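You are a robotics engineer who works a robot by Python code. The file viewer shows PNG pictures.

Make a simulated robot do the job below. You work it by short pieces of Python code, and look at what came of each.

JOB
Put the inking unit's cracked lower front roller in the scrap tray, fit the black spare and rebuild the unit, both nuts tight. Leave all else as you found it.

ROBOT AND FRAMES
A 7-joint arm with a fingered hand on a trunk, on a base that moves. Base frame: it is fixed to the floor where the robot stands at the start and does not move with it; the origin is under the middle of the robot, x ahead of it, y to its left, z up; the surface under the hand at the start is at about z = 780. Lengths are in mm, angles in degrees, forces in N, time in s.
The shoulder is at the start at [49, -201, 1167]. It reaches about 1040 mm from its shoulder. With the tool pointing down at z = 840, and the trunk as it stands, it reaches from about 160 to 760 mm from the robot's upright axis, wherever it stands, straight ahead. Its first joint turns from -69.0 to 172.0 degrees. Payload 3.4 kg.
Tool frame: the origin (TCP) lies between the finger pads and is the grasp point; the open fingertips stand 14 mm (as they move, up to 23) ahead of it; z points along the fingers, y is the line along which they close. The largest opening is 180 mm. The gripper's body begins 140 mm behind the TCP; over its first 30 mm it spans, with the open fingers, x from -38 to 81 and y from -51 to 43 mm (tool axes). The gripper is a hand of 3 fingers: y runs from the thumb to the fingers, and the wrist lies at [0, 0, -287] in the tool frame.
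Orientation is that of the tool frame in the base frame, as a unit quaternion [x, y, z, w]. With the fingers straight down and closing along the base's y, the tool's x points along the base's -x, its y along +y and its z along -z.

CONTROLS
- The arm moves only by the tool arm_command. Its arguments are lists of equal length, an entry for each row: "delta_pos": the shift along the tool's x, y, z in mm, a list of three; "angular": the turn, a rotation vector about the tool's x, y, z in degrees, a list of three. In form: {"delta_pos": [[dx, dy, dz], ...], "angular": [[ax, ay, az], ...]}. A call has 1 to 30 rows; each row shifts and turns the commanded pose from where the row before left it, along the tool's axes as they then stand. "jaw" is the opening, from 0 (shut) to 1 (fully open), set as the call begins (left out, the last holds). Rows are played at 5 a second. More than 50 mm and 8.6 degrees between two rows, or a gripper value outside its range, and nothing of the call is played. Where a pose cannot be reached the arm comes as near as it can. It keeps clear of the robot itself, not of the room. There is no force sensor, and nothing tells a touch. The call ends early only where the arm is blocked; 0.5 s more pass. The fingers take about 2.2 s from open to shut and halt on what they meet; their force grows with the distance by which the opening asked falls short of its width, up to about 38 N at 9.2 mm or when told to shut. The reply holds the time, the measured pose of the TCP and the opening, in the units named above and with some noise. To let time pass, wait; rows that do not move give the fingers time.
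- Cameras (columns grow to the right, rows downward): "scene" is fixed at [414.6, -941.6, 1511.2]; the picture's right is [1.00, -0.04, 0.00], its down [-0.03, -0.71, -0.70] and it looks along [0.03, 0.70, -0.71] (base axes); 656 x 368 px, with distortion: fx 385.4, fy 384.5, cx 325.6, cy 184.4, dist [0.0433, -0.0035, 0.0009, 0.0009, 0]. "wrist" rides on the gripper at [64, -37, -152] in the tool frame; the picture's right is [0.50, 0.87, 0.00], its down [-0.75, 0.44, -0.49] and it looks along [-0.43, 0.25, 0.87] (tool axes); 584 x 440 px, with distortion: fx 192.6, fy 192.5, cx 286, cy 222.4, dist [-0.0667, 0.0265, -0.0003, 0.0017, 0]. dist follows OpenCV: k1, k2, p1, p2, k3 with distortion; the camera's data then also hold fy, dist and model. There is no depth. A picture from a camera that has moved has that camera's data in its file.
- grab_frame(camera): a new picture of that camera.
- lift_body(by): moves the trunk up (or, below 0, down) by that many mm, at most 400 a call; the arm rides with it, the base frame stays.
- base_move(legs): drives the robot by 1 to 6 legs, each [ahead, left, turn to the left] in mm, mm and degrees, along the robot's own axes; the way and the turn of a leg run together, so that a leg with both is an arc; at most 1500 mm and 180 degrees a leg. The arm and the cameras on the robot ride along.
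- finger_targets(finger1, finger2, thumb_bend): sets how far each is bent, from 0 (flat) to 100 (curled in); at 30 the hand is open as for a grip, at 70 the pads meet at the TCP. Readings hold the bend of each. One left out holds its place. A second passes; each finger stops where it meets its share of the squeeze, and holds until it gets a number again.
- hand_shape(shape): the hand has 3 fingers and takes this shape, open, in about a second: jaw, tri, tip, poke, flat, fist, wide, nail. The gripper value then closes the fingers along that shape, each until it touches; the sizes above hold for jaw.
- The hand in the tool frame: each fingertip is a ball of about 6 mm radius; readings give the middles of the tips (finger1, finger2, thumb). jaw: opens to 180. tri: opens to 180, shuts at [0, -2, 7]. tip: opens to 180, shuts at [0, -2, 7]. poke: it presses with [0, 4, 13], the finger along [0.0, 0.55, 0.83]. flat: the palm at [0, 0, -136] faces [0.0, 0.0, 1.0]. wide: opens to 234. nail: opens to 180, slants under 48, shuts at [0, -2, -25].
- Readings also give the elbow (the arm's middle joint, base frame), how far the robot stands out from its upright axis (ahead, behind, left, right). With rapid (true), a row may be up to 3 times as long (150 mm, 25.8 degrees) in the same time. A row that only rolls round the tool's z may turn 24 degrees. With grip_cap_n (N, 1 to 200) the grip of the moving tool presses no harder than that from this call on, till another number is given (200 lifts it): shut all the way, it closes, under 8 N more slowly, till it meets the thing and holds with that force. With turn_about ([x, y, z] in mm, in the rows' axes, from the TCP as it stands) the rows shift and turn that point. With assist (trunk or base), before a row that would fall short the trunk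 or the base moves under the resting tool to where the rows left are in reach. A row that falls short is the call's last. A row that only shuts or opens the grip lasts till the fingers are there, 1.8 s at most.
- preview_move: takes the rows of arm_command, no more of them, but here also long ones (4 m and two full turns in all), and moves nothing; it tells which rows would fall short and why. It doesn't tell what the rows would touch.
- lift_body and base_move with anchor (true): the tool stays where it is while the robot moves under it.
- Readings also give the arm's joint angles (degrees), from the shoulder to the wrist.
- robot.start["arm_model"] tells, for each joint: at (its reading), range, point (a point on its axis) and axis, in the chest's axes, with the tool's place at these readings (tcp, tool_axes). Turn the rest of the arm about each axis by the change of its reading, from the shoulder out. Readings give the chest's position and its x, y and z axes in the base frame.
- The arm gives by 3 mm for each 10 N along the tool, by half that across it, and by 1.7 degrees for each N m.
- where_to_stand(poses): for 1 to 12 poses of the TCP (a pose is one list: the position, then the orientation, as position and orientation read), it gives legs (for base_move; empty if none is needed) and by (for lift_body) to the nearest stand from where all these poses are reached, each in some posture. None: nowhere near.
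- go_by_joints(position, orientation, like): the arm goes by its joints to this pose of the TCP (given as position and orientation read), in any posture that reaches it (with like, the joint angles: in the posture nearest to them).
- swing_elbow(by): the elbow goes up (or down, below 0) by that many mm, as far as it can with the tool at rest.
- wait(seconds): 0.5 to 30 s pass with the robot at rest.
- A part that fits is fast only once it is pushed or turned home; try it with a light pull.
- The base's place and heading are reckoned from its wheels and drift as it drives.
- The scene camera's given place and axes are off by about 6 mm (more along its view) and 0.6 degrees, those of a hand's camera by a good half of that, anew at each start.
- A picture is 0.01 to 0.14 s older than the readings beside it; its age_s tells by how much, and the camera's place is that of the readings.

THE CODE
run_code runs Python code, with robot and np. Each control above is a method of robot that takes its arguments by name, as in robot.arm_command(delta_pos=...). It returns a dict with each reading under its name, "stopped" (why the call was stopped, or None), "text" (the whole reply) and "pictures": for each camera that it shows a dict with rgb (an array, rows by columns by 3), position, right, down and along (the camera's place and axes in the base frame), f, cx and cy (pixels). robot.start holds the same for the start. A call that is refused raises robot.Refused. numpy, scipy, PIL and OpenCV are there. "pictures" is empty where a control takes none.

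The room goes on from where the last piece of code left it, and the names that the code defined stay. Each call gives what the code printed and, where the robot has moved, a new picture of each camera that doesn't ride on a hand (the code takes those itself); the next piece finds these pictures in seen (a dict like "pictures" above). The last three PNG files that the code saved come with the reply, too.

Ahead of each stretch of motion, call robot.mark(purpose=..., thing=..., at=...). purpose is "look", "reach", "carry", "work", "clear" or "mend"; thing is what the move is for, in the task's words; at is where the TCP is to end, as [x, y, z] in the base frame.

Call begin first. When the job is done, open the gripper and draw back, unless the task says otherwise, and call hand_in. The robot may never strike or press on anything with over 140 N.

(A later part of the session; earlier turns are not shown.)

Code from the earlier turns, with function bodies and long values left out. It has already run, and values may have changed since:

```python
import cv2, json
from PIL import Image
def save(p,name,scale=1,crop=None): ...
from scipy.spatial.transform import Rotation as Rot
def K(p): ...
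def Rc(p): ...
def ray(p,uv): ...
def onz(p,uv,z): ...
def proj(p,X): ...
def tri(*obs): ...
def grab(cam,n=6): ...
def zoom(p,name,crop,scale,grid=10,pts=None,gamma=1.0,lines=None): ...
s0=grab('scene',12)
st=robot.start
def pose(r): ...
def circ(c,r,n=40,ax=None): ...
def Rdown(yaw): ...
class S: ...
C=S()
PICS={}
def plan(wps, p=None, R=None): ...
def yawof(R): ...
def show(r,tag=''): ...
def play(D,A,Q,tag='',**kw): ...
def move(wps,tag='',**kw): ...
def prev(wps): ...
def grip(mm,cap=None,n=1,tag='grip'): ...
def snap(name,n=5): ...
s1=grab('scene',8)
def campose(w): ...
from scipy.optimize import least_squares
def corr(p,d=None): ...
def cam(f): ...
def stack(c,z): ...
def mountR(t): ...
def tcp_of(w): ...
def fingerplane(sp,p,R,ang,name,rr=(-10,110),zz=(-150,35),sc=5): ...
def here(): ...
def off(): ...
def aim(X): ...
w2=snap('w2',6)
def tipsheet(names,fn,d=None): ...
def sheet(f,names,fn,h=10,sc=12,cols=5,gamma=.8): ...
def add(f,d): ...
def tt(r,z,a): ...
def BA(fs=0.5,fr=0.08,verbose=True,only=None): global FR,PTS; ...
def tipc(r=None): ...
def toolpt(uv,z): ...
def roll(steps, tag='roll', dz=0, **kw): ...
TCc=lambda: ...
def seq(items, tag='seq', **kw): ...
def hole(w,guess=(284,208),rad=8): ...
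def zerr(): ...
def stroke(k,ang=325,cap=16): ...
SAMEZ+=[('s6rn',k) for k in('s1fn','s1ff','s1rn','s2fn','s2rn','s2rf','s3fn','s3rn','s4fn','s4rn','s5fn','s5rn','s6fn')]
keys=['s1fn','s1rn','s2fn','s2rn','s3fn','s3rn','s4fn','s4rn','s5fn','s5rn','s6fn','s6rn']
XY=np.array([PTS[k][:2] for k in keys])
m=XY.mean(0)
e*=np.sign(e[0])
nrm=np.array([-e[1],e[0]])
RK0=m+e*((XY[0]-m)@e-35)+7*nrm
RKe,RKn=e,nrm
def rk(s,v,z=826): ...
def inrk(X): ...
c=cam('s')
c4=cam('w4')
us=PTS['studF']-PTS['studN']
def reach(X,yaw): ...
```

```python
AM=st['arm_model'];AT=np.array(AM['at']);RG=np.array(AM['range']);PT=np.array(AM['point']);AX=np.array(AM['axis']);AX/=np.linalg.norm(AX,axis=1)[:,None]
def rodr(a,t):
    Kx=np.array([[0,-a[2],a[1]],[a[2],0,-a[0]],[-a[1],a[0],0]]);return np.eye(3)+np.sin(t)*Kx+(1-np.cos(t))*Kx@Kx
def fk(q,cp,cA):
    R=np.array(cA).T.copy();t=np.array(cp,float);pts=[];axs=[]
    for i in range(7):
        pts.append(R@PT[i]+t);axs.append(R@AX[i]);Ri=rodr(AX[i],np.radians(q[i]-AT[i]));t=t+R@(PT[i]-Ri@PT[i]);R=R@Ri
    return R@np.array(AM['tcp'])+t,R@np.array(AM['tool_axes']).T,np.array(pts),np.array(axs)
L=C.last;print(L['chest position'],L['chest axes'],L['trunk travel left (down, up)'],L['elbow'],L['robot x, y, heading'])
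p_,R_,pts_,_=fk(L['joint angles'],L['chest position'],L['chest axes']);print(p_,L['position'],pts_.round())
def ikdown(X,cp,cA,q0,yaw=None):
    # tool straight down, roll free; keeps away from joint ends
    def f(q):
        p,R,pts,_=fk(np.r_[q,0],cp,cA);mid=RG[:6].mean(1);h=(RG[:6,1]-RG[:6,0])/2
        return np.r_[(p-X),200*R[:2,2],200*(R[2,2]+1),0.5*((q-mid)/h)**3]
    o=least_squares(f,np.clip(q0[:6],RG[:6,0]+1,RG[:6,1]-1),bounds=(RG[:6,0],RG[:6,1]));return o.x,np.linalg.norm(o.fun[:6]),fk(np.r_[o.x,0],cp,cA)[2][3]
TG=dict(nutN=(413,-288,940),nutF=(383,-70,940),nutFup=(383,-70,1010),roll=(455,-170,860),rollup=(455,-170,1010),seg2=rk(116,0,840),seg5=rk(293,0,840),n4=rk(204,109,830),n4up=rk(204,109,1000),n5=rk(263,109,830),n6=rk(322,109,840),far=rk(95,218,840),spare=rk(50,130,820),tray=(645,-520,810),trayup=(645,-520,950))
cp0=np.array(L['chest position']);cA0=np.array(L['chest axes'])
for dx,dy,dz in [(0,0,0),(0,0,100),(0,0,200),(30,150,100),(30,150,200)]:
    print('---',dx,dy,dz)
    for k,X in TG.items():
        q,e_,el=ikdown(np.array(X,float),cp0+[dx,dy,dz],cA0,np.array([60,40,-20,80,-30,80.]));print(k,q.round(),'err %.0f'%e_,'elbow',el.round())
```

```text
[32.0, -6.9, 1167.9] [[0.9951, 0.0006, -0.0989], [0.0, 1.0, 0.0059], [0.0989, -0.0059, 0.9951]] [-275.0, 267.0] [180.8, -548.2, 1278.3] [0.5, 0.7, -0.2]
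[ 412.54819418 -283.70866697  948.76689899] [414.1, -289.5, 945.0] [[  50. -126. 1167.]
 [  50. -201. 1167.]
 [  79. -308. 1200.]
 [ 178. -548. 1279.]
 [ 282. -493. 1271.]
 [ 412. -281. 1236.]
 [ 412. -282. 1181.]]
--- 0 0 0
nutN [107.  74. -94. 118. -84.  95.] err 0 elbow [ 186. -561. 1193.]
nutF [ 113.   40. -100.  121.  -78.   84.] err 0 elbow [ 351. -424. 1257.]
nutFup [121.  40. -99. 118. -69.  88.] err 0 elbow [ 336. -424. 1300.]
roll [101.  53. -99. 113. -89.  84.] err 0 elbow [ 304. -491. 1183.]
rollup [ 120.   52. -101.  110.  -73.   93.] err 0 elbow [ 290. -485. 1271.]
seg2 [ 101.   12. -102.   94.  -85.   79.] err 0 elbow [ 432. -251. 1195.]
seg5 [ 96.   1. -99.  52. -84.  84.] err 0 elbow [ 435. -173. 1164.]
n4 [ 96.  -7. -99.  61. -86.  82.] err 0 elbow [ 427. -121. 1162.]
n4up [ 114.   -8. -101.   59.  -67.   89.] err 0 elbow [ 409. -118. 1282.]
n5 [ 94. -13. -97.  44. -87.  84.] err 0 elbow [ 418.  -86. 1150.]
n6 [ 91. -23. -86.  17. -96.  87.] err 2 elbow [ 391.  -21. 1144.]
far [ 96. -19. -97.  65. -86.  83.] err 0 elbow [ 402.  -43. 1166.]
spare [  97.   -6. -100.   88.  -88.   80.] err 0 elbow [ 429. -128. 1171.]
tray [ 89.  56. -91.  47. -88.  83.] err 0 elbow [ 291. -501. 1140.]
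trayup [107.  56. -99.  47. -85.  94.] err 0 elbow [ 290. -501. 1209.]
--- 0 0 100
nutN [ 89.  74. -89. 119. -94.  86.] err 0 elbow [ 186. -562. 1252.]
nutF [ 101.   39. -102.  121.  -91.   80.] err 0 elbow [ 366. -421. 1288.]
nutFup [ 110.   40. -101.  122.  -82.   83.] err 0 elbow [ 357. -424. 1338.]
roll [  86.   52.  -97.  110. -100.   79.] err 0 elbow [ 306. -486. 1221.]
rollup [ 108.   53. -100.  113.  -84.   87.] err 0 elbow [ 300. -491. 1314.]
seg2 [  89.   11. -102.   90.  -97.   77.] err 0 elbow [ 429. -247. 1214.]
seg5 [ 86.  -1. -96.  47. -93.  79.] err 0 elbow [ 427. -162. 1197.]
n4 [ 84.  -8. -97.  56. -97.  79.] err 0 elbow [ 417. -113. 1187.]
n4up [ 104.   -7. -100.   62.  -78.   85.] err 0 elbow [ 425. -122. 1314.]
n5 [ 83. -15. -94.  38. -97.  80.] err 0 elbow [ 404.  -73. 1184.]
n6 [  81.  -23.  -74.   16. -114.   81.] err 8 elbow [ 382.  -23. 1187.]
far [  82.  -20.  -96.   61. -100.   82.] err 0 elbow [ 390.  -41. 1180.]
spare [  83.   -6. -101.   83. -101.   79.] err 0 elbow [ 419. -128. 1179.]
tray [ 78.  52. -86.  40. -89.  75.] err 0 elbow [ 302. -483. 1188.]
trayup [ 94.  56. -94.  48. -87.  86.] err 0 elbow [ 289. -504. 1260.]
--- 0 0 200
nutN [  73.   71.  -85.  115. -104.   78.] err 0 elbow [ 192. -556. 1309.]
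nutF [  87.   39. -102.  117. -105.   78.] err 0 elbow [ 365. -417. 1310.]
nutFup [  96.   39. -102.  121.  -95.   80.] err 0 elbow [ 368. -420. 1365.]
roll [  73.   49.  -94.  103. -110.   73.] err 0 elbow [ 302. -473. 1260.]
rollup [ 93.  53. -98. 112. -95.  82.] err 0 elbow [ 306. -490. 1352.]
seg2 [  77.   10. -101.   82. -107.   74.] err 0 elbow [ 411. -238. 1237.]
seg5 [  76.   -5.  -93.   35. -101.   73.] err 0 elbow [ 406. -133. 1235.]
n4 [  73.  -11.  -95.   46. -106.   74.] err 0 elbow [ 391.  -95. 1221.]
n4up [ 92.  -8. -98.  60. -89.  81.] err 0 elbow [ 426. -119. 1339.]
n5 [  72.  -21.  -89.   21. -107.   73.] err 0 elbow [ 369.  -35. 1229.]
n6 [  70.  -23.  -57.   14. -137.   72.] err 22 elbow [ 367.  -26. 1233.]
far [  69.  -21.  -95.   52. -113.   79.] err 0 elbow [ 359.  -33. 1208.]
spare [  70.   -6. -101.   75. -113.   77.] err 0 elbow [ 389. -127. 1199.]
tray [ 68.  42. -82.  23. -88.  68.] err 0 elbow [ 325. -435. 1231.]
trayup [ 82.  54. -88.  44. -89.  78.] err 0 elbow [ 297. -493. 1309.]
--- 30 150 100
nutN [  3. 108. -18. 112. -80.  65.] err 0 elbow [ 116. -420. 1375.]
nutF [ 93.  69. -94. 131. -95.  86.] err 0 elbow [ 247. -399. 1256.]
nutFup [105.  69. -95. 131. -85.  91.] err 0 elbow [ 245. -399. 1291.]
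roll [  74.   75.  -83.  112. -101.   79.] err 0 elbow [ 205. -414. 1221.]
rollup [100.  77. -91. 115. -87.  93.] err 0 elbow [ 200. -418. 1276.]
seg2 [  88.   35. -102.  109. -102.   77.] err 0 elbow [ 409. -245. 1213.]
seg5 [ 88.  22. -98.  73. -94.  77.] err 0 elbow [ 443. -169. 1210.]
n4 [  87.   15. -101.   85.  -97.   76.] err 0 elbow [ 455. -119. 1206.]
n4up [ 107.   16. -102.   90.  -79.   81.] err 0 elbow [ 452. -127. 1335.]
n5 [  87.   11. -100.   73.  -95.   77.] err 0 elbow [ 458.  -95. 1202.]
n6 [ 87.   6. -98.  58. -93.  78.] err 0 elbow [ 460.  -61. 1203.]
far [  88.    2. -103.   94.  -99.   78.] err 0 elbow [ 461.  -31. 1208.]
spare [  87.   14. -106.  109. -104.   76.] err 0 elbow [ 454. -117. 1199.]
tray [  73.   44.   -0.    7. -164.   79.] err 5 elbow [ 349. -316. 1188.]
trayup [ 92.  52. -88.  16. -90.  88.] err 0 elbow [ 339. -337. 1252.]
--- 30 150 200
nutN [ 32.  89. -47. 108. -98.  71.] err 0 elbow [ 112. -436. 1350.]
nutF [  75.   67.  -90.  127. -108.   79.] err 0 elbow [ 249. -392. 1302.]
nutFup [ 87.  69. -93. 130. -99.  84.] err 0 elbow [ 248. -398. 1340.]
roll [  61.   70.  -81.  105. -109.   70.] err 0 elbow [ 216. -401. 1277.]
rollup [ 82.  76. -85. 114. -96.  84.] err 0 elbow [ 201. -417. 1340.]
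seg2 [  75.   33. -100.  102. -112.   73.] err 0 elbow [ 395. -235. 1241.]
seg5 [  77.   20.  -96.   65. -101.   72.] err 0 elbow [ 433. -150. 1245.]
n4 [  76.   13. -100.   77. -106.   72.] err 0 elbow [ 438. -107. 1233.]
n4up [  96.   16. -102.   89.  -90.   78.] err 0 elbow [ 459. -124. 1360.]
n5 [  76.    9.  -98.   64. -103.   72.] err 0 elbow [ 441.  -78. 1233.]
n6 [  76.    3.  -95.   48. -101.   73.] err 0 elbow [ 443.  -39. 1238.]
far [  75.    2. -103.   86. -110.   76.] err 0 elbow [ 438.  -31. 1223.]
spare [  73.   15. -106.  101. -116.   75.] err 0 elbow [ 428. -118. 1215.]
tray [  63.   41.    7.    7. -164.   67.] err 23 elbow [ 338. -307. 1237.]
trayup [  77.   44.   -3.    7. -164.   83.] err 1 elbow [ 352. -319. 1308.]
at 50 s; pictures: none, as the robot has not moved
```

```python
def ikfull(X,R,q0,cp=None,cA=None):
    cp=cp0 if cp is None else cp;cA=cA0 if cA is None else cA
    q,e_,el=ikdown(np.array(X,float),cp,cA,np.array(q0,float));Rq=fk(np.r_[q,0],cp,cA)[1]
    a=np.degrees((Rot.from_matrix(Rq).inv()*R).as_rotvec()[2]);return np.r_[q,a]
QB=[100,30,-100,100,-80,80]
post=rk(10,0);print(post)
for yaw in(38,158,-82): print(yaw,ikfull(post+[0,0,180],Rdown(yaw),QB).round(),ikfull(post+[0,0,14],Rdown(yaw),QB).round())
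print('nutF',ikfull((383,-70,940),Rdown(0),QB).round(),'nutN',ikfull((413,-288,940),Rdown(0),QB).round())
qa=np.r_[ikdown(np.array((413,-288,1020.)),cp0,cA0,np.array(L['joint angles']))[0],-157];qa=np.array([-28,113,40,119,-72,88,-157.]);print(fk(qa,cp0,cA0)[0])
qb=ikfull(post+[0,0,180],Rdown(38),QB)
for t in np.linspace(0,1,11):
    p_,R_,pts_,_=fk(qa+(qb-qa)*t,cp0,cA0);print(round(t,1),p_.round(),R_[:,2].round(2),pts_[3].round())
```

```text
[350.17582582  84.01108016 826.        ]
38 [122.  15. -97. 109. -66.  82. 143.] [ 103.   13. -103.  111.  -88.   77.  150.]
158 [122.  15. -97. 109. -66.  82.  23.] [ 103.   13. -103.  111.  -88.   77.   30.]
-82 [122.  15. -97. 109. -66.  82. -97.] [ 103.   13. -103.  111.  -88.   77.  -90.]
nutF [ 113.   40. -100.  121.  -78.   84.  169.] nutN [107.  74. -94. 118. -84.  95. 135.]
[ 392.12953809 -297.91510525  982.33565072]
0.0 [ 392. -298.  982.] [-0.04 -0.05 -1.  ] [ 164. -547. 1294.]
0.1 [ 389. -323.  983.] [ 0.    0.09 -1.  ] [ 109. -573. 1254.]
0.2 [ 391. -316.  974.] [ 0.05  0.26 -0.96] [  83. -585. 1194.]
0.3 [ 403. -278.  968.] [ 0.07  0.44 -0.9 ] [  90. -584. 1130.]
0.4 [ 419. -215.  974.] [ 0.05  0.58 -0.81] [ 129. -568. 1076.]
0.5 [ 428. -137.  993.] [-0.02  0.67 -0.74] [ 192. -540. 1047.]
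0.6 [ 421.  -55. 1018.] [-0.11  0.68 -0.72] [ 265. -500. 1051.]
0.7 [ 397.   17. 1038.] [-0.2   0.62 -0.76] [ 334. -451. 1089.]
0.8 [ 366.   69. 1042.] [-0.22  0.47 -0.86] [ 384. -394. 1155.]
0.9 [ 345.   92. 1027.] [-0.16  0.25 -0.95] [ 405. -333. 1240.]
1.0 [ 350.   84. 1006.] [-0.  0. -1.] [ 393. -269. 1330.]
at 50 s; pictures: none, as the robot has not moved
```

```python
def sync(r):
    # after a move by joints or a change that resets the aim
    C.last=r
robot.mark(purpose='carry',thing='near nut',at=list(post+[0,0,14]))
move([(C.p+[0,0,12],C.R,6),(C.p+[0,0,90],C.R,28)],'lift')
tgt=post+[0,0,172];Rt=Rdown(38)
r=robot.go_by_joints(position=tgt.tolist(),orientation=Rt.as_quat().tolist(),like=[122,15,-97,109,-66,82,143])
C.p=tgt.copy();C.R=Rt;show(r,'joints');print(r['text'])
w11=snap('w11',5);s9=grab('scene',8)
zoom(w11,'a.png',(0,0,584,440),2,grid=20,pts=proj(cam(w11),[post]))
zoom(s9,'b.png',(280,85,400,220),8,gamma=.8)
```

```text
lift t 51.1 p [ 413.9 -290.  1035.8] err [-1.3 -1.   1. ] rerr [-0.09  0.07 -0.17] yaw -70.4 gap 24.4 bend [64.0, 66.0, 64.0] J [-28.9, 114.0, 48.6, 114.6, -67.8, 92.1, -158.6] 
Traceback (most recent call last):
  File "code33", line 8, in <module>
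    r=robot.go_by_joints(position=tgt.tolist(),orientation=Rt.as_quat().tolist(),like=[122,15,-97,109,-66,82,143])
Refused: it found no way there; nothing moved
at 51 s; pictures: scene
```

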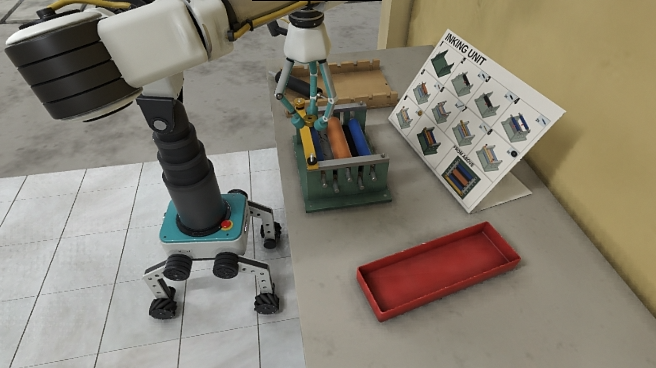

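```python
def manifold(X,q0,cp,cA,dirn,n=60,step=6,pr=True):
    q=np.array(q0[:6],float);out=[];prevn=None
    def F(q):
        p,R,pts,_=fk(np.r_[q,0],cp,cA);return np.r_[p-X,200*R[:2,2]]
    for i in range(n):
        for it in range(6):
            J=np.array([(F(q+d)-F(q))/.01 for d in np.eye(6)*.01]).T;q=q-np.linalg.pinv(J)@F(q)
        nv=np.linalg.svd(J)[2][-1]
        if prevn is None: nv*=np.sign(nv[0])*dirn
        elif nv@prevn<0: nv=-nv
        prevn=nv;out.append((q.copy(),fk(np.r_[q,0],cp,cA)[2][3]));q=q+nv*step
    if pr:
        for q,el in out[::3]: print(q.round(),el.round(),'' if np.all((q>RG[:6,0])&(q<RG[:6,1])) else 'LIMIT')
    return out
L=C.last;print(L['elbow'],L['chest position'])
o=manifold(np.array((413,-288,1035.)),L['joint angles'],cp0,cA0,+1,n=48)
for X in [post+[0,0,172],post+[0,0,14],(383,-70,1030),(383,-70,940)]:
    print(X,robot.where_to_stand(poses=[list(map(float,X))+Rdown(38).as_quat().tolist()])['text'].replace('\n',' '))
```

```text
[165.6, -540.3, 1304.1] [31.2, -5.7, 1168.6]
[-29. 113.  48. 114. -68.  92.] [ 166. -545. 1298.] 
[-19. 117.  35. 115. -65.  86.] [ 155. -535. 1330.] 
[-11. 123.  23. 115. -60.  80.] [ 142. -516. 1370.] 
[ -5. 131.  12. 116. -53.  72.] [ 130. -486. 1414.] 
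[ -2. 141.   2. 117. -45.  64.] [ 120. -445. 1458.] 
[ -0. 150.  -6. 118. -35.  57.] [ 116. -394. 1494.] LIMIT
[ -0. 160. -13. 121. -23.  51.] [ 117. -338. 1521.] LIMIT
[ -1. 170. -19. 123. -10.  48.] [ 122. -280. 1538.] LIMIT
[ -3. 179. -25. 126.   4.  47.] [ 133. -220. 1543.] LIMIT
[ -5. 189. -30. 128.  18.  48.] [ 149. -159. 1537.] LIMIT
[ -9. 198. -36. 130.  30.  52.] [ 170.  -99. 1519.] LIMIT
[-15. 207. -44. 132.  41.  58.] [ 195.  -44. 1488.] LIMIT
[-23. 215. -53. 133.  49.  66.] [ 222.   -0. 1447.] LIMIT
[-32. 221. -63. 134.  54.  74.] [ 249.   31. 1402.] LIMIT
[-42. 225. -74. 134.  58.  82.] [ 272.   50. 1357.] LIMIT
[-53. 227. -86. 134.  61.  89.] [ 293.   60. 1313.] LIMIT
[350.17582582  84.01108016 998.        ] legs: [] by: 0.0
[350.17582582  84.01108016 840.        ] legs: [] by: 0.0
(383, -70, 1030) legs: [] by: 0.0
(383, -70, 940) legs: [] by: 0.0
at 51 s; pictures: scene
```

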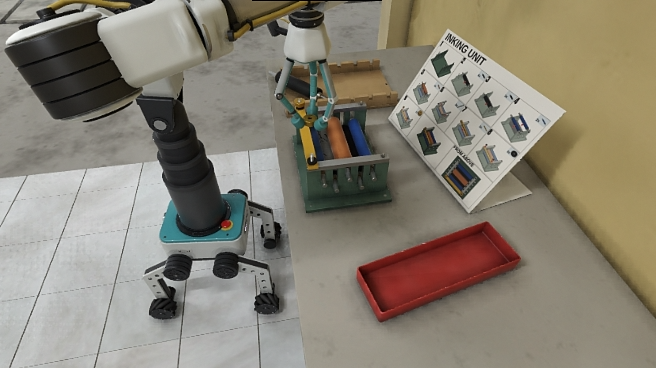

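```python
def gj(X,yaw,q0=QB):
    X=np.array(X,float);Rt=Rdown(yaw);q=ikfull(X,Rt,q0)
    try: r=robot.go_by_joints(position=X.tolist(),orientation=Rt.as_quat().tolist(),like=q.round(1).tolist())
    except robot.Refused as e_: print(X.round(),yaw,q.round(),e_);return False
    C.p=X.copy();C.R=Rt;show(r,'joints');print(r['text']);return True
for X,yaw in [(post+[0,0,172],-82),(post+[0,0,209],38),(post+[0,0,209],-82),((385,0,1030),38),((385,0,1030),-82),((400,-100,1030),38),((400,-100,1030),-82),((410,-200,1030),-82)]:
    if gj(X,yaw): break
```

```text
[350.  84. 998.] -82 [121.  15. -98. 109. -67.  81. -97.] it found no way there; nothing moved
[ 350.   84. 1035.] 38 [125.  15. -96. 108. -63.  84. 141.] it found no way there; nothing moved
[ 350.   84. 1035.] -82 [125.  15. -96. 108. -63.  84. -99.] it found no way there; nothing moved
[ 385.    0. 1030.] 38 [124.  28. -98. 112. -65.  86. 133.] it found no way there; nothing moved
[ 385.    0. 1030.] -82 [ 124.   28.  -98.  112.  -65.   86. -107.] it found no way there; nothing moved
[ 400. -100. 1030.] 38 [123.  44. -99. 116. -68.  91. 122.] it found no way there; nothing moved
[ 400. -100. 1030.] -82 [ 123.   44.  -99.  116.  -68.   91. -118.] it found no way there; nothing moved
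[ 410. -200. 1030.] -82 [ 123.   59. -100.  117.  -71.   97. -131.] it found no way there; nothing moved
at 51 s; pictures: scene
```

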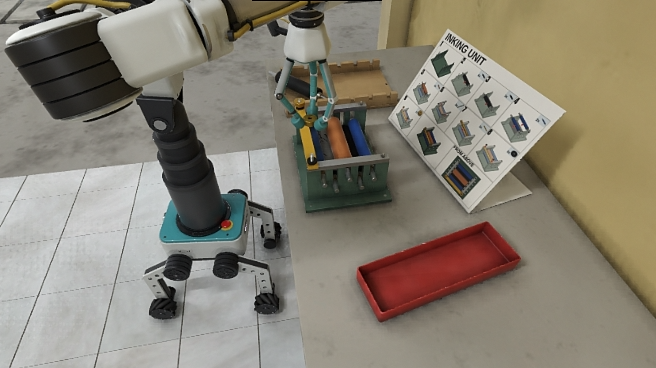

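```python
for X in [(380,-370,1000),(370,-400,1000),(390,-440,1000),(340,-350,1000)]:
    print(X);o=manifold(np.array(X,float),[5,118,10,115,-62,85],cp0,cA0,+1,n=34,pr=False)
    for q,el in o[::4]: print('  ',q.round(),el.round())
```

```text
(380, -370, 1000)
   [  7. 112.   3. 117. -69.  84.] [  77. -558. 1311.]
   [  9. 125.  -8. 118. -59.  71.] [  70. -518. 1387.]
   [  7. 139. -17. 119. -47.  59.] [  75. -459. 1453.]
   [  3. 152. -25. 122. -32.  49.] [  91. -391. 1500.]
   [ -0. 164. -32. 125. -15.  43.] [ 115. -321. 1528.]
   [ -5. 175. -38. 129.   5.  40.] [ 145. -252. 1537.]
   [-11. 186. -44. 132.  24.  43.] [ 181. -182. 1529.]
   [-19. 197. -52. 135.  40.  50.] [ 225. -114. 1499.]
   [-30. 206. -62. 136.  52.  60.] [ 272.  -57. 1447.]
(370, -400, 1000)
   [ 19. 106.  -6. 116. -72.  90.] [  57. -571. 1277.]
   [ 15.  95.   7. 115. -79. 102.] [  76. -585. 1205.]
   [ -1.  92.  24. 115. -81. 105.] [  82. -585. 1188.]
   [-18.  91.  42. 115. -81. 106.] [  83. -586. 1184.]
   [-34.  91.  59. 115. -81. 107.] [  84. -586. 1182.]
   [-51.  91.  76. 115. -81. 107.] [  85. -586. 1180.]
   [-68.  91.  93. 115. -81. 107.] [  85. -586. 1178.]
   [-85.  91. 110. 115. -82. 107.] [  86. -586. 1177.]
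   [-102.   91.  127.  115.  -82.  108.] [  87. -586. 1175.]
(390, -440, 1000)
   [ 18. 106.  -7. 109. -73.  91.] [  58. -572. 1275.]
   [ 16.  94.   4. 108. -81. 103.] [  76. -585. 1201.]
   [  1.  91.  22. 108. -83. 106.] [  81. -586. 1185.]
   [-16.  91.  39. 108. -84. 107.] [  82. -586. 1181.]
   [-32.  91.  56. 108. -84. 107.] [  83. -586. 1180.]
   [-49.  91.  73. 108. -84. 107.] [  83. -586. 1179.]
   [-66.  90.  90. 108. -84. 107.] [  83. -586. 1178.]
   [-83.  91. 107. 108. -84. 108.] [  84. -586. 1177.]
   [-100.   91.  124.  108.  -84.  108.] [  84. -586. 1176.]
(340, -350, 1000)
   [ 17. 107.  -2. 124. -70.  89.] [  58. -570. 1282.]
   [ 17. 122. -10. 125. -62.  75.] [  42. -531. 1367.]
   [ 14. 137. -18. 126. -52.  61.] [  41. -472. 1441.]
   [ 10. 151. -25. 128. -38.  50.] [  53. -402. 1497.]
   [  6. 163. -32. 131. -22.  42.] [  75. -328. 1530.]
   [  1. 175. -38. 135.  -3.  39.] [ 103. -257. 1545.]
   [ -4. 185. -43. 138.  17.  39.] [ 137. -187. 1542.]
   [-12. 196. -50. 141.  35.  45.] [ 181. -116. 1519.]
   [-22. 207. -58. 143.  48.  55.] [ 231.  -53. 1474.]
at 51 s; pictures: none, as the robot has not moved
```

```python
def swingdown(X,cp,n=45):
    for d in(+1,-1):
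        o=manifold(np.array(X,float),[5,125,0,115,-58,72],cp,cA0,d,n=4,pr=False)
        if o[-1][1][2]<o[0][1][2]: break
    return manifold(np.array(X,float),[5,125,0,115,-58,72],cp,cA0,d,n=n,pr=False)
for X in [(340,-400,1000),(360,-450,1000),(360,-450,940),(330,-440,1000),(380,-500,940),(400,-500,900)]:
    print(X)
    for q,el in swingdown(X,cp0)[::5]: print('  ',q.round(),el.round())
```

```text
(340, -400, 1000)
   [ 26. 119. -20. 120. -65.  79.] [  17. -543. 1344.]
   [ 39. 102. -21. 120. -75.  96.] [  35. -580. 1243.]
   [ 61.  96. -38. 120. -78. 104.] [  49. -586. 1198.]
   [ 83.  94. -58. 120. -80. 106.] [  55. -587. 1183.]
   [105.  93. -79. 120. -80. 108.] [  58. -587. 1174.]
   [ 126.   93. -100.  119.  -81.  109.] [  61. -587. 1167.]
   [ 148.   94. -120.  119.  -81.  110.] [  64. -587. 1159.]
   [ 170.   95. -141.  119.  -82.  113.] [  70. -586. 1147.]
   [ 192.  100. -159.  119.  -85.  118.] [  85. -583. 1117.]
(360, -450, 1000)
   [ 25. 118. -23. 112. -66.  80.] [  20. -546. 1337.]
   [ 41. 103. -26. 112. -76.  96.] [  30. -579. 1243.]
   [ 63.  97. -42. 112. -81. 103.] [  42. -586. 1199.]
   [ 85.  95. -62. 111. -82. 107.] [  48. -587. 1182.]
   [107.  94. -82. 111. -83. 108.] [  52. -587. 1171.]
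   [ 129.   94. -103.  111.  -84.  110.] [  55. -587. 1162.]
   [ 151.   95. -123.  111.  -86.  112.] [  60. -587. 1151.]
   [ 173.   97. -143.  111.  -88.  116.] [  68. -585. 1133.]
   [ 195.  105. -158.  111.  -93.  124.] [  93. -577. 1088.]
(360, -450, 940)
   [ 22. 116. -27. 115. -70.  73.] [  32. -554. 1323.]
   [ 41. 104. -35. 114. -79.  87.] [  28. -579. 1241.]
   [ 64.  99. -53. 114. -83.  94.] [  31. -585. 1201.]
   [ 86.  97. -72. 114. -85.  97.] [  34. -587. 1179.]
   [108.  97. -92. 114. -87. 100.] [  37. -587. 1162.]
   [ 130.   97. -112.  114.  -89.  103.] [  41. -587. 1145.]
   [ 153.   99. -131.  114.  -91.  107.] [  47. -585. 1123.]
   [ 175.  105. -148.  114.  -96.  115.] [  61. -577. 1079.]
   [ 193.  118. -154.  114. -106.  130.] [  99. -548. 1004.]
(330, -440, 1000)
   [ 34. 119. -29. 118. -66.  81.] [  -8. -546. 1331.]
   [ 53. 106. -37. 117. -75.  96.] [   3. -577. 1245.]
   [ 75. 100. -53. 117. -79. 103.] [  16. -585. 1199.]
   [ 98.  98. -72. 117. -81. 108.] [  24. -587. 1175.]
   [120.  98. -92. 117. -83. 111.] [  32. -587. 1157.]
   [ 142.   98. -112.  117.  -85.  114.] [  40. -586. 1139.]
   [ 164.  101. -131.  117.  -87.  119.] [  53. -584. 1115.]
   [ 187.  107. -147.  117.  -91.  127.] [  78. -575. 1073.]
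   [ 204.  120. -153.  117. -102.  143.] [ 134. -543. 1007.]
(380, -500, 940)
   [ 22. 114. -28. 106. -70.  75.] [  38. -559. 1310.]
   [ 41. 103. -36. 105. -80.  88.] [  32. -581. 1235.]
   [ 64.  98. -53. 105. -84.  94.] [  35. -586. 1198.]
   [ 86.  97. -73. 105. -87.  98.] [  37. -587. 1178.]
   [109.  96. -93. 105. -89. 100.] [  40. -587. 1163.]
   [ 131.   97. -112.  105.  -91.  103.] [  43. -587. 1147.]
   [ 153.   99. -132.  105.  -93.  107.] [  49. -585. 1125.]
   [ 176.  104. -148.  105.  -99.  115.] [  63. -578. 1084.]
   [ 193.  117. -152.  106. -112.  129.] [ 100. -552. 1012.]
(400, -500, 900)
   [ 12. 111. -22. 103. -72.  71.] [  66. -565. 1296.]
   [ 31.  99. -30. 103. -83.  84.] [  55. -583. 1221.]
   [ 53.  96. -48. 103. -86.  89.] [  54. -587. 1192.]
   [ 75.  94. -68. 103. -88.  91.] [  54. -587. 1178.]
   [ 97.  94. -88. 103. -89.  93.] [  55. -587. 1167.]
   [ 119.   94. -109.  103.  -91.   95.] [  55. -587. 1158.]
   [ 141.   95. -129.  103.  -92.   97.] [  57. -587. 1145.]
   [ 163.   98. -148.  103.  -96.  101.] [  60. -584. 1120.]
   [ 184.  108. -158.  103. -105.  113.] [  76. -570. 1055.]
at 51 s; pictures: none, as the robot has not moved
```

```python
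move([((350,-410,1000),Rdown(-125),24)],'right')
print(C.last['elbow'])
r=robot.swing_elbow(by=float(1180-C.last['elbow'][2]));show(r,'swing');print(r['text'])
```

```text
right t 53.2 p [ 351.1 -408.8 1001.5] err [1.1 1.2 1.5] rerr [-0.05 -0.15  0.03] yaw -125.0 gap 24.7 bend [64.0, 66.0, 64.0] J [-15.9, 87.4, 43.5, 118.0, -82.1, 110.5, -117.2] 
[69.7, -585.8, 1161.2]
swing t 54.4 p [ 351.  -409.1 1001.9] err [1.  0.9 1.9] rerr [-0.1  -0.05  0.03] yaw -125.0 gap 23.8 bend [65.0, 66.0, 64.0] J [-15.9, 87.4, 43.5, 117.9, -82.1, 110.6, -117.2] 
t: 54.4
position: [351.0, -409.1, 1001.9]
orientation: [0.887, 0.462, 0.0, 0.001]
finger_gap: 23.8
shape: jaw
bend: [65.0, 66.0, 64.0]
fingertips: [[16.1, 10.1, 7.2], [-13.5, 7.8, 7.1], [-0.3, -18.4, 6.5]]
joint angles: [-15.9, 87.4, 43.5, 117.9, -82.1, 110.6, -117.2]
elbow: [73.6, -585.2, 1164.4]
trunk travel left (down, up): [-275.0, 267.0]
robot x, y, heading: [0.5, 0.7, -0.2]
stands out: [435.0, 256.0, 239.0, 664.0]
chest position: [30.8, -6.4, 1168.8]
chest axes: [[0.9952, 0.0006, -0.0974], [0.0, 1.0, 0.0061], [0.0974, -0.006, 0.9952]]
at 54 s; pictures: scene
```

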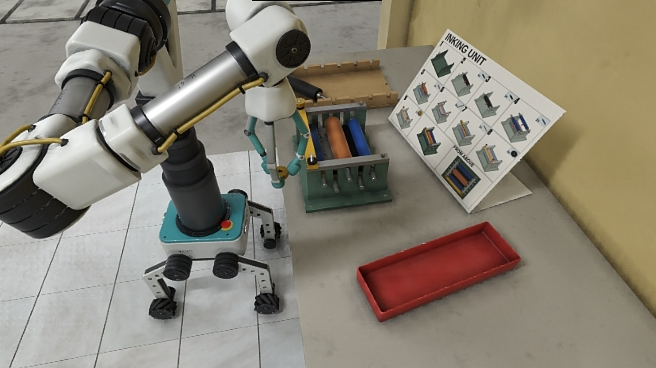

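```python
def prevfine(wps):
    D,A,Q=plan(wps);print(len(D));r=robot.preview_move(delta_pos=D[:30],angular=A[:30]);print(r['text'].split('fingertips')[0])
prevfine([((380,-70,1000),Rdown(-245),26),(post+[0,0,150],Rdown(-300),26),(post+[0,0,70],Rdown(-322),26)])
```

```text
26
would fall short: row 18, 19, 20, 21, 22, 26 (row 18: joint 1, 2 at its end (1 is at the shoulder); short by 25.0 mm and 8.0 degrees; another posture of the arm reaches the last pose; with assist the robot looks for a place from which the rows are in reach)
at 54 s; pictures: scene
```

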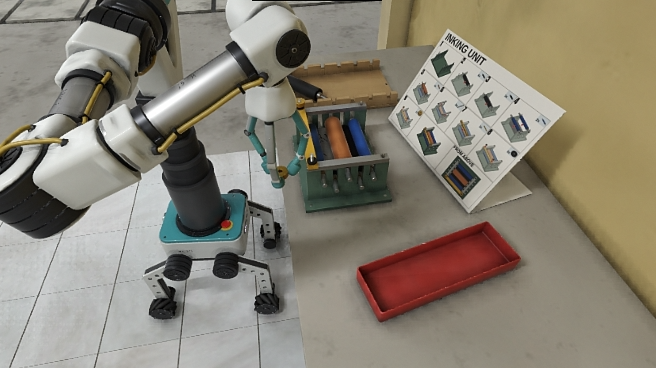

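```python
qa=np.array(C.last['joint angles'])
for X,yaw in [(post+[0,0,190],-322),((385,-150,1020),-220),((380,-320,1010),-170)]:
    qb=ikfull(X,Rdown(yaw),QB);print(X,qb.round())
    for t in np.linspace(0,1,7):
        p_,R_,pts_,_=fk(qa+(qb-qa)*t,cp0,cA0);print('  ',round(t,1),p_.round(),R_[:,2].round(2),pts_[3].round())
```

```text
[ 350.17582582   84.01108016 1016.        ] [123.  15. -97. 109. -65.  82. 142.]
   0.0 [ 350. -403. 1003.] [ 0.   -0.01 -1.  ] [  73. -587. 1162.]
   0.2 [ 372. -341.  974.] [ 0.05  0.29 -0.96] [  82. -576. 1080.]
   0.3 [ 408. -230.  979.] [ 0.03  0.54 -0.84] [ 152. -544. 1021.]
   0.5 [ 420.  -98. 1019.] [-0.08  0.64 -0.76] [ 256. -492. 1018.]
   0.7 [ 390.   17. 1055.] [-0.2   0.57 -0.8 ] [ 353. -425. 1083.]
   0.8 [ 348.   85. 1051.] [-0.18  0.33 -0.93] [ 405. -349. 1201.]
   1.0 [ 350.   84. 1016.] [-0.  0. -1.] [ 390. -270. 1337.]
(385, -150, 1020) [123.  53. -99. 121. -70.  93.  17.]
   0.0 [ 350. -403. 1003.] [ 0.   -0.01 -1.  ] [  73. -587. 1162.]
   0.2 [ 358. -362.  985.] [ 0.02  0.15 -0.99] [  81. -584. 1122.]
   0.3 [ 375. -299.  979.] [ 0.02  0.28 -0.96] [ 118. -574. 1093.]
   0.5 [ 387. -229.  987.] [-0.01  0.34 -0.94] [ 175. -558. 1091.]
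   0.7 [ 389. -171. 1001.] [-0.04  0.31 -0.95] [ 234. -538. 1124.]
   0.8 [ 385. -141. 1011.] [-0.04  0.19 -0.98] [ 274. -515. 1190.]
   1.0 [ 385. -150. 1020.] [-0.  0. -1.] [ 280. -490. 1278.]
(380, -320, 1010) [115.  79. -91. 119. -77. 105. -58.]
   0.0 [ 350. -403. 1003.] [ 0.   -0.01 -1.  ] [  73. -587. 1162.]
   0.2 [ 354. -387.  997.] [ 0.    0.04 -1.  ] [  80. -586. 1152.]
   0.3 [ 361. -367.  992.] [ 0.    0.07 -1.  ] [  93. -584. 1145.]
   0.5 [ 368. -346.  992.] [ 0.    0.09 -1.  ] [ 111. -582. 1146.]
   0.7 [ 374. -329.  995.] [-0.    0.08 -1.  ] [ 129. -579. 1156.]
   0.8 [ 379. -319. 1002.] [-0.    0.05 -1.  ] [ 143. -576. 1175.]
   1.0 [ 380. -320. 1010.] [ 0.  0. -1.] [ 147. -573. 1201.]
at 54 s; pictures: none, as the robot has not moved
```

```python
for X,yaw in [(post+[0,0,200],-322),((385,-150,1025),-220),((380,-320,1010),-170),((365,-370,1005),-140)]:
    if gj(X,yaw): break
```

```text
[ 350.   84. 1026.] -322 [124.  15. -97. 108. -64.  83. 142.] it found no way there; nothing moved
[ 385. -150. 1025.] -220 [123.  53. -99. 121. -69.  93.  17.] it found no way there; nothing moved
[ 380. -320. 1010.] -170 [115.  79. -91. 119. -77. 105. -58.] it found no way there; nothing moved
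joints t 59.7 p [ 364.7 -371.2 1004.2] err [-0.3 -1.2 -0.8] rerr [-0.11 -0.04 -0.01] yaw -140.0 gap 24.0 bend [64.0, 66.0, 65.0] J [71.1, 84.2, -43.9, 118.8, -81.5, 110.6, -94.9] 
t: 59.7
position: [364.7, -371.2, 1004.2]
orientation: [0.94, 0.342, 0.0, 0.001]
finger_gap: 24.0
shape: jaw
bend: [64.0, 66.0, 65.0]
fingertips: [[16.1, 10.1, 7.2], [-12.7, 8.3, 6.8], [0.2, -17.0, 6.2]]
joint angles: [71.1, 84.2, -43.9, 118.8, -81.5, 110.6, -94.9]
elbow: [112.6, -579.6, 1169.8]
trunk travel left (down, up): [-275.0, 267.0]
robot x, y, heading: [0.5, 0.7, -0.2]
stands out: [459.0, 256.0, 238.0, 663.0]
chest position: [30.6, -6.8, 1173.2]
chest axes: [[0.9956, 0.0006, -0.0939], [0.0, 1.0, 0.0059], [0.0939, -0.0058, 0.9956]]
at 60 s; pictures: scene
```

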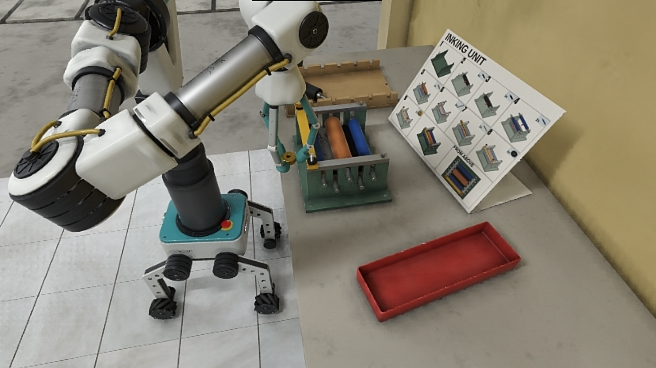

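```python
def ok(wps):
    D,A,Q=plan(wps);r=robot.preview_move(delta_pos=D[:30],angular=A[:30]);t=r['text'].split('fingertips')[0];print(len(D),t);return 'every row is in reach' in t
wps=[((378,-60,995),Rdown(-240),26),(post+[0,-20,140],Rdown(-290),24),(post+[0,0,65],Rdown(-322),18)]
if ok(wps):
    move(wps,'toPost')
    w11=snap('w11',5);s9=grab('scene',8)
    zoom(w11,'a.png',(0,0,584,440),2,grid=20,pts=proj(cam(w11),[post]))
    zoom(s9,'b.png',(260,50,400,220),7,gamma=.8)
```

```text
25 every row is in reach

toPost t 65.5 p [351.1  84.2 892.9] err [0.9 0.2 1.9] rerr [ 0.07  0.15 -0.19] yaw 37.8 gap 24.0 bend [64.0, 67.0, 65.0] J [100.7, 13.7, -94.0, 111.5, -86.1, 85.7, 149.6]
at 66 s; pictures: scene, a.png, b.png
```

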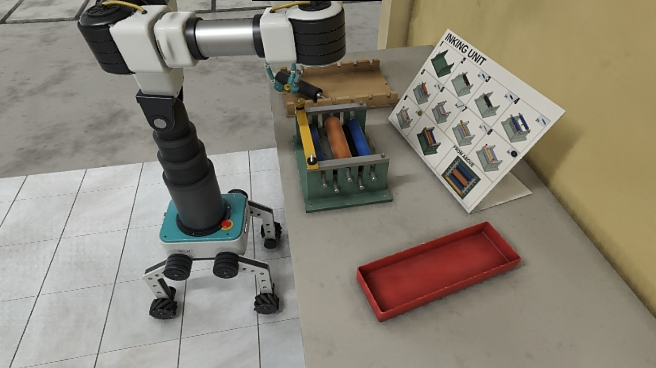

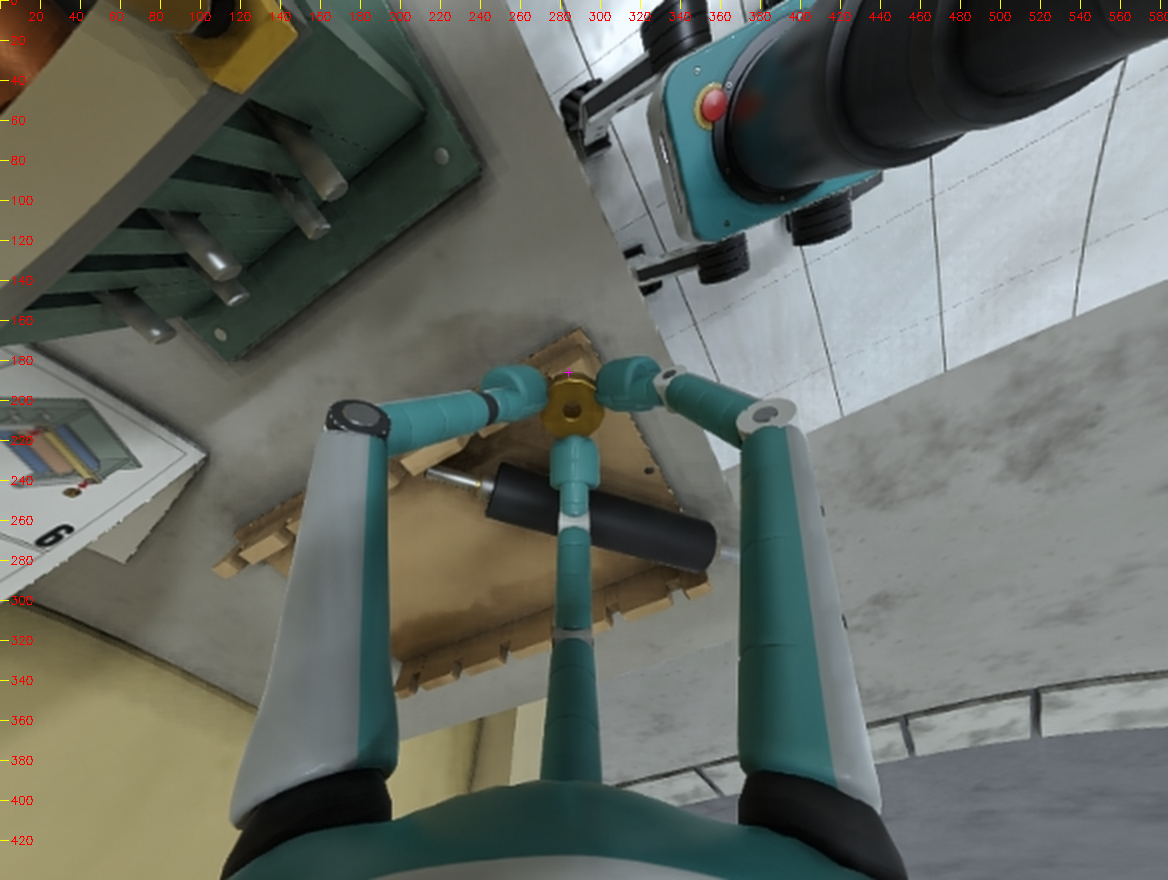

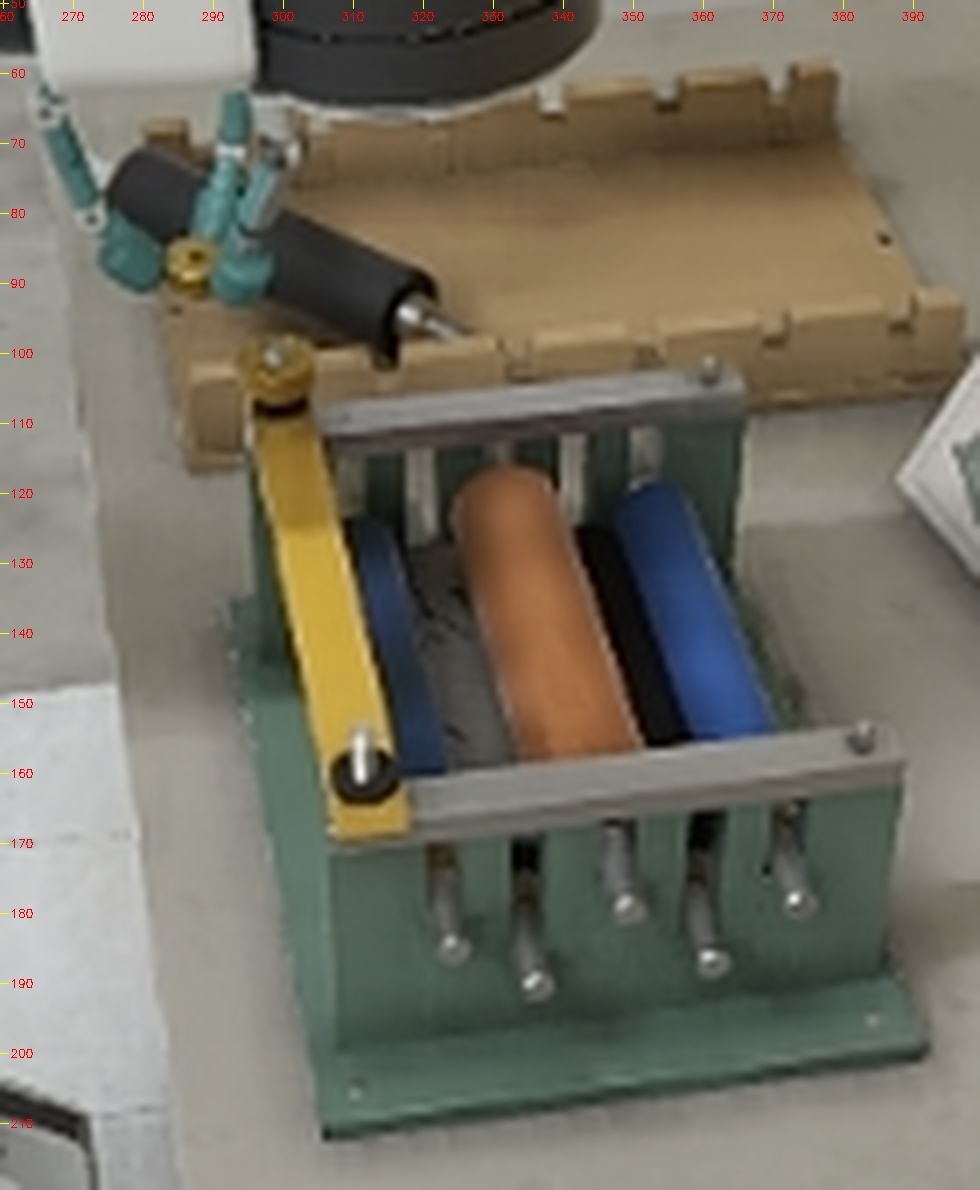

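```python
SEG=[(0,20),(35,79),(94,138),(153,197),(212,256),(271,315),(330,353)]
def rackl():
    L=[]
    for v in(0,218.7):
        for a,b in SEG: L.append([rk(a,v-7),rk(b,v-7),rk(b,v+7),rk(a,v+7),rk(a,v-7)])
    L.append([rk(0,-7),rk(0,-7,789),rk(353,-7,789)]);L.append([rk(0,7),rk(0,7,789)])
    return L
c=cam(w11)
zoom(c,'a.png',(240,150,330,240),12,lines=[proj(c,l) for l in rackl()],gamma=.8)
zoom(c,'b.png',(95,200,385,360),4,lines=[proj(c,l) for l in rackl()],gamma=.8)
sheet('w11',['scrFF','rkF','cBF','icN','s6rn','s2rf','s2fn','s1rn','s1rf'],'c.png')
```

```text
Traceback (most recent call last):
  File "code43", line 12, in <module>
    sheet('w11',['scrFF','rkF','cBF','icN','s6rn','s2rf','s2fn','s1rn','s1rf'],'c.png')
    ~~~~~^^^^^^^^^^^^^^^^^^^^^^^^^^^^^^^^^^^^^^^^^^^^^^^^^^^^^^^^^^^^^^^^^^^^^^^^^^^^^^
  File "code14", line 5, in sheet
    uv=proj(c,PTS[n])[0];u,v=np.round(uv).astype(int)
              ~~~^^^
KeyError: 's1rf'
at 66 s; pictures: a.png, b.png, t.png
```

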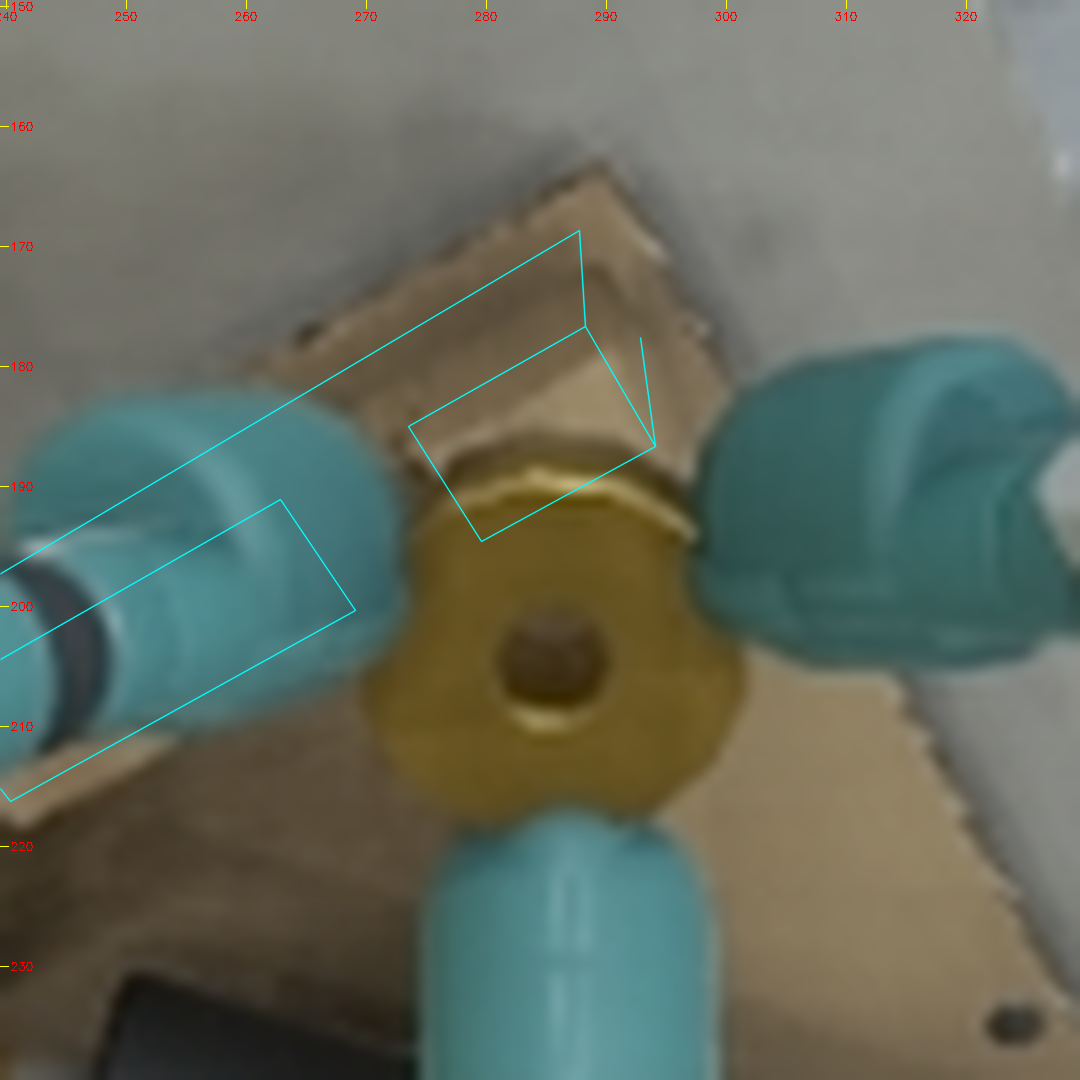

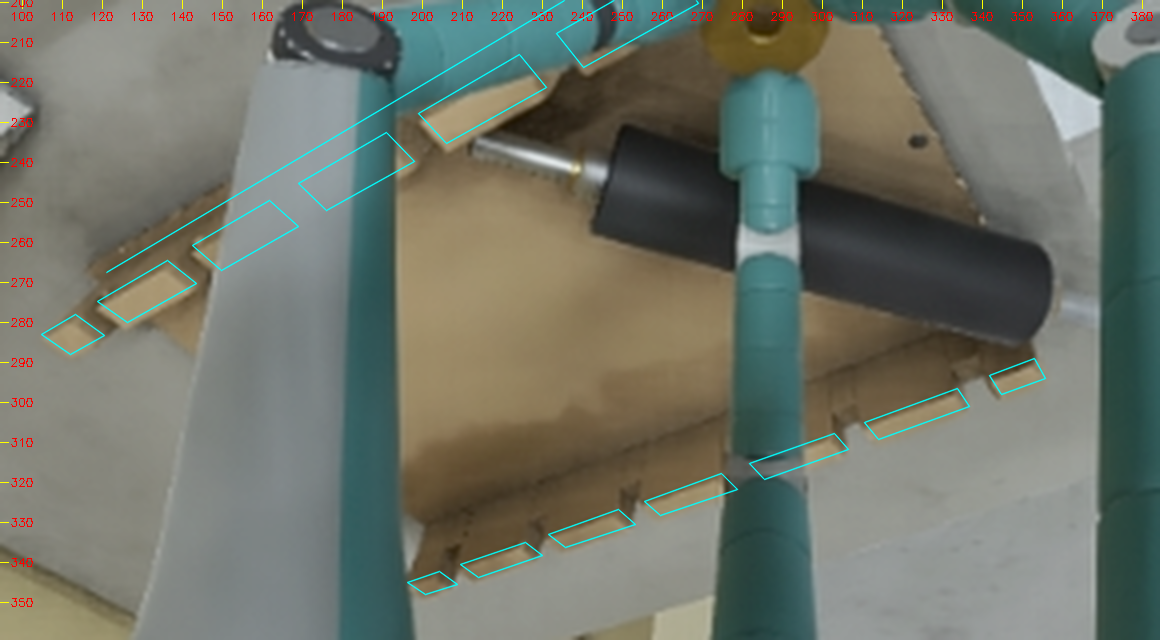

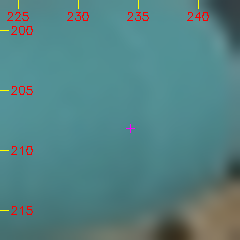

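```python
def sheet(f,names,fn,h=10,sc=12,cols=5,gamma=.8):
    c=cam(f) if not isinstance(f,str) or f in FR or f=='s' else corr(PICS[f]);T=[]
    for n in names:
        if n not in PTS: continue
        uv=proj(c,PTS[n])[0];u,v=np.round(uv).astype(int)
        if not(h<=u<c['rgb'].shape[1]-h and h<=v<c['rgb'].shape[0]-h): continue
        im=zim(c,(u-h,v-h,u+h,v+h),sc,grid=5,pts=[uv],gamma=gamma)
        cv2.putText(im,'%s %.1f,%.1f'%(n,*uv),(30,2*h*sc-6),0,.5,(0,255,0),1);T.append(im)
    while len(T)%cols:T.append(T[0]*0)
    Image.fromarray(np.vstack([np.hstack(T[i:i+cols]) for i in range(0,len(T),cols)])).save(fn)
def zim(p,crop,scale,**kw):
    zoom(p,'/tmp/t.bmp',crop,scale,**kw);return np.array(Image.open('/tmp/t.bmp')).copy()
for uv in [(289.5,179.2),(276,186.5),(295.3,187.5),(232,222.5),(207,237.3),(200,230)]: print(inrk(onz(c,uv,826)))
nt=toolpt((285.7,204.7),3.5);print('nut in tool',nt,here()[0])
```

```text
[ 2.00e-01 -3.70e+00  8.26e+02]
[ 18.4  -4.  826. ]
[-8.00e-01  8.60e+00  8.26e+02]
[ 94.1   8.9 826. ]
[138.9  10.  826. ]
[139.2  -3.9 826. ]
nut in tool [ 3.73078702 -0.43005777  3.5       ] [349.78383722  83.94644323 891.38268791]
at 66 s; pictures: none, as the robot has not moved
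```

```python
RK0=RK0+2.7*RKn
post=rk(10.5,0);tg=post-C.R.apply([2.8,-0.1,0])-np.r_[off()[:2],0]
move([((tg[0],tg[1],850),C.R,16),((tg[0],tg[1],839.5),C.R,4)],'set');print(zerr(),here()[0],C.last['fingertips'])
w12=snap('w12',4);s10=grab('scene',8);c=cam(w12)
zoom(c,'a.png',(240,160,330,250),11,lines=[proj(c,l) for l in rackl()],gamma=.8)
zoom(s10,'b.png',(265,75,315,125),16,gamma=.8)
```

```text
set t 67.4 p [353.2  88.7 844.1] err [0.4 0.1 4.6] rerr [ 0.03  0.25 -0.08] yaw 37.9 gap 25.8 bend [64.0, 67.0, 64.0] J [96.8, 12.5, -97.5, 110.0, -91.0, 82.8, 149.4] 
4.375544681795645 [351.18997872  89.29602027 843.65108936] [[17.4, 9.9, 6.1], [-12.2, 8.8, 6.0], [0.4, -16.8, 5.9]]
at 67 s; pictures: scene, a.png, b.png
```

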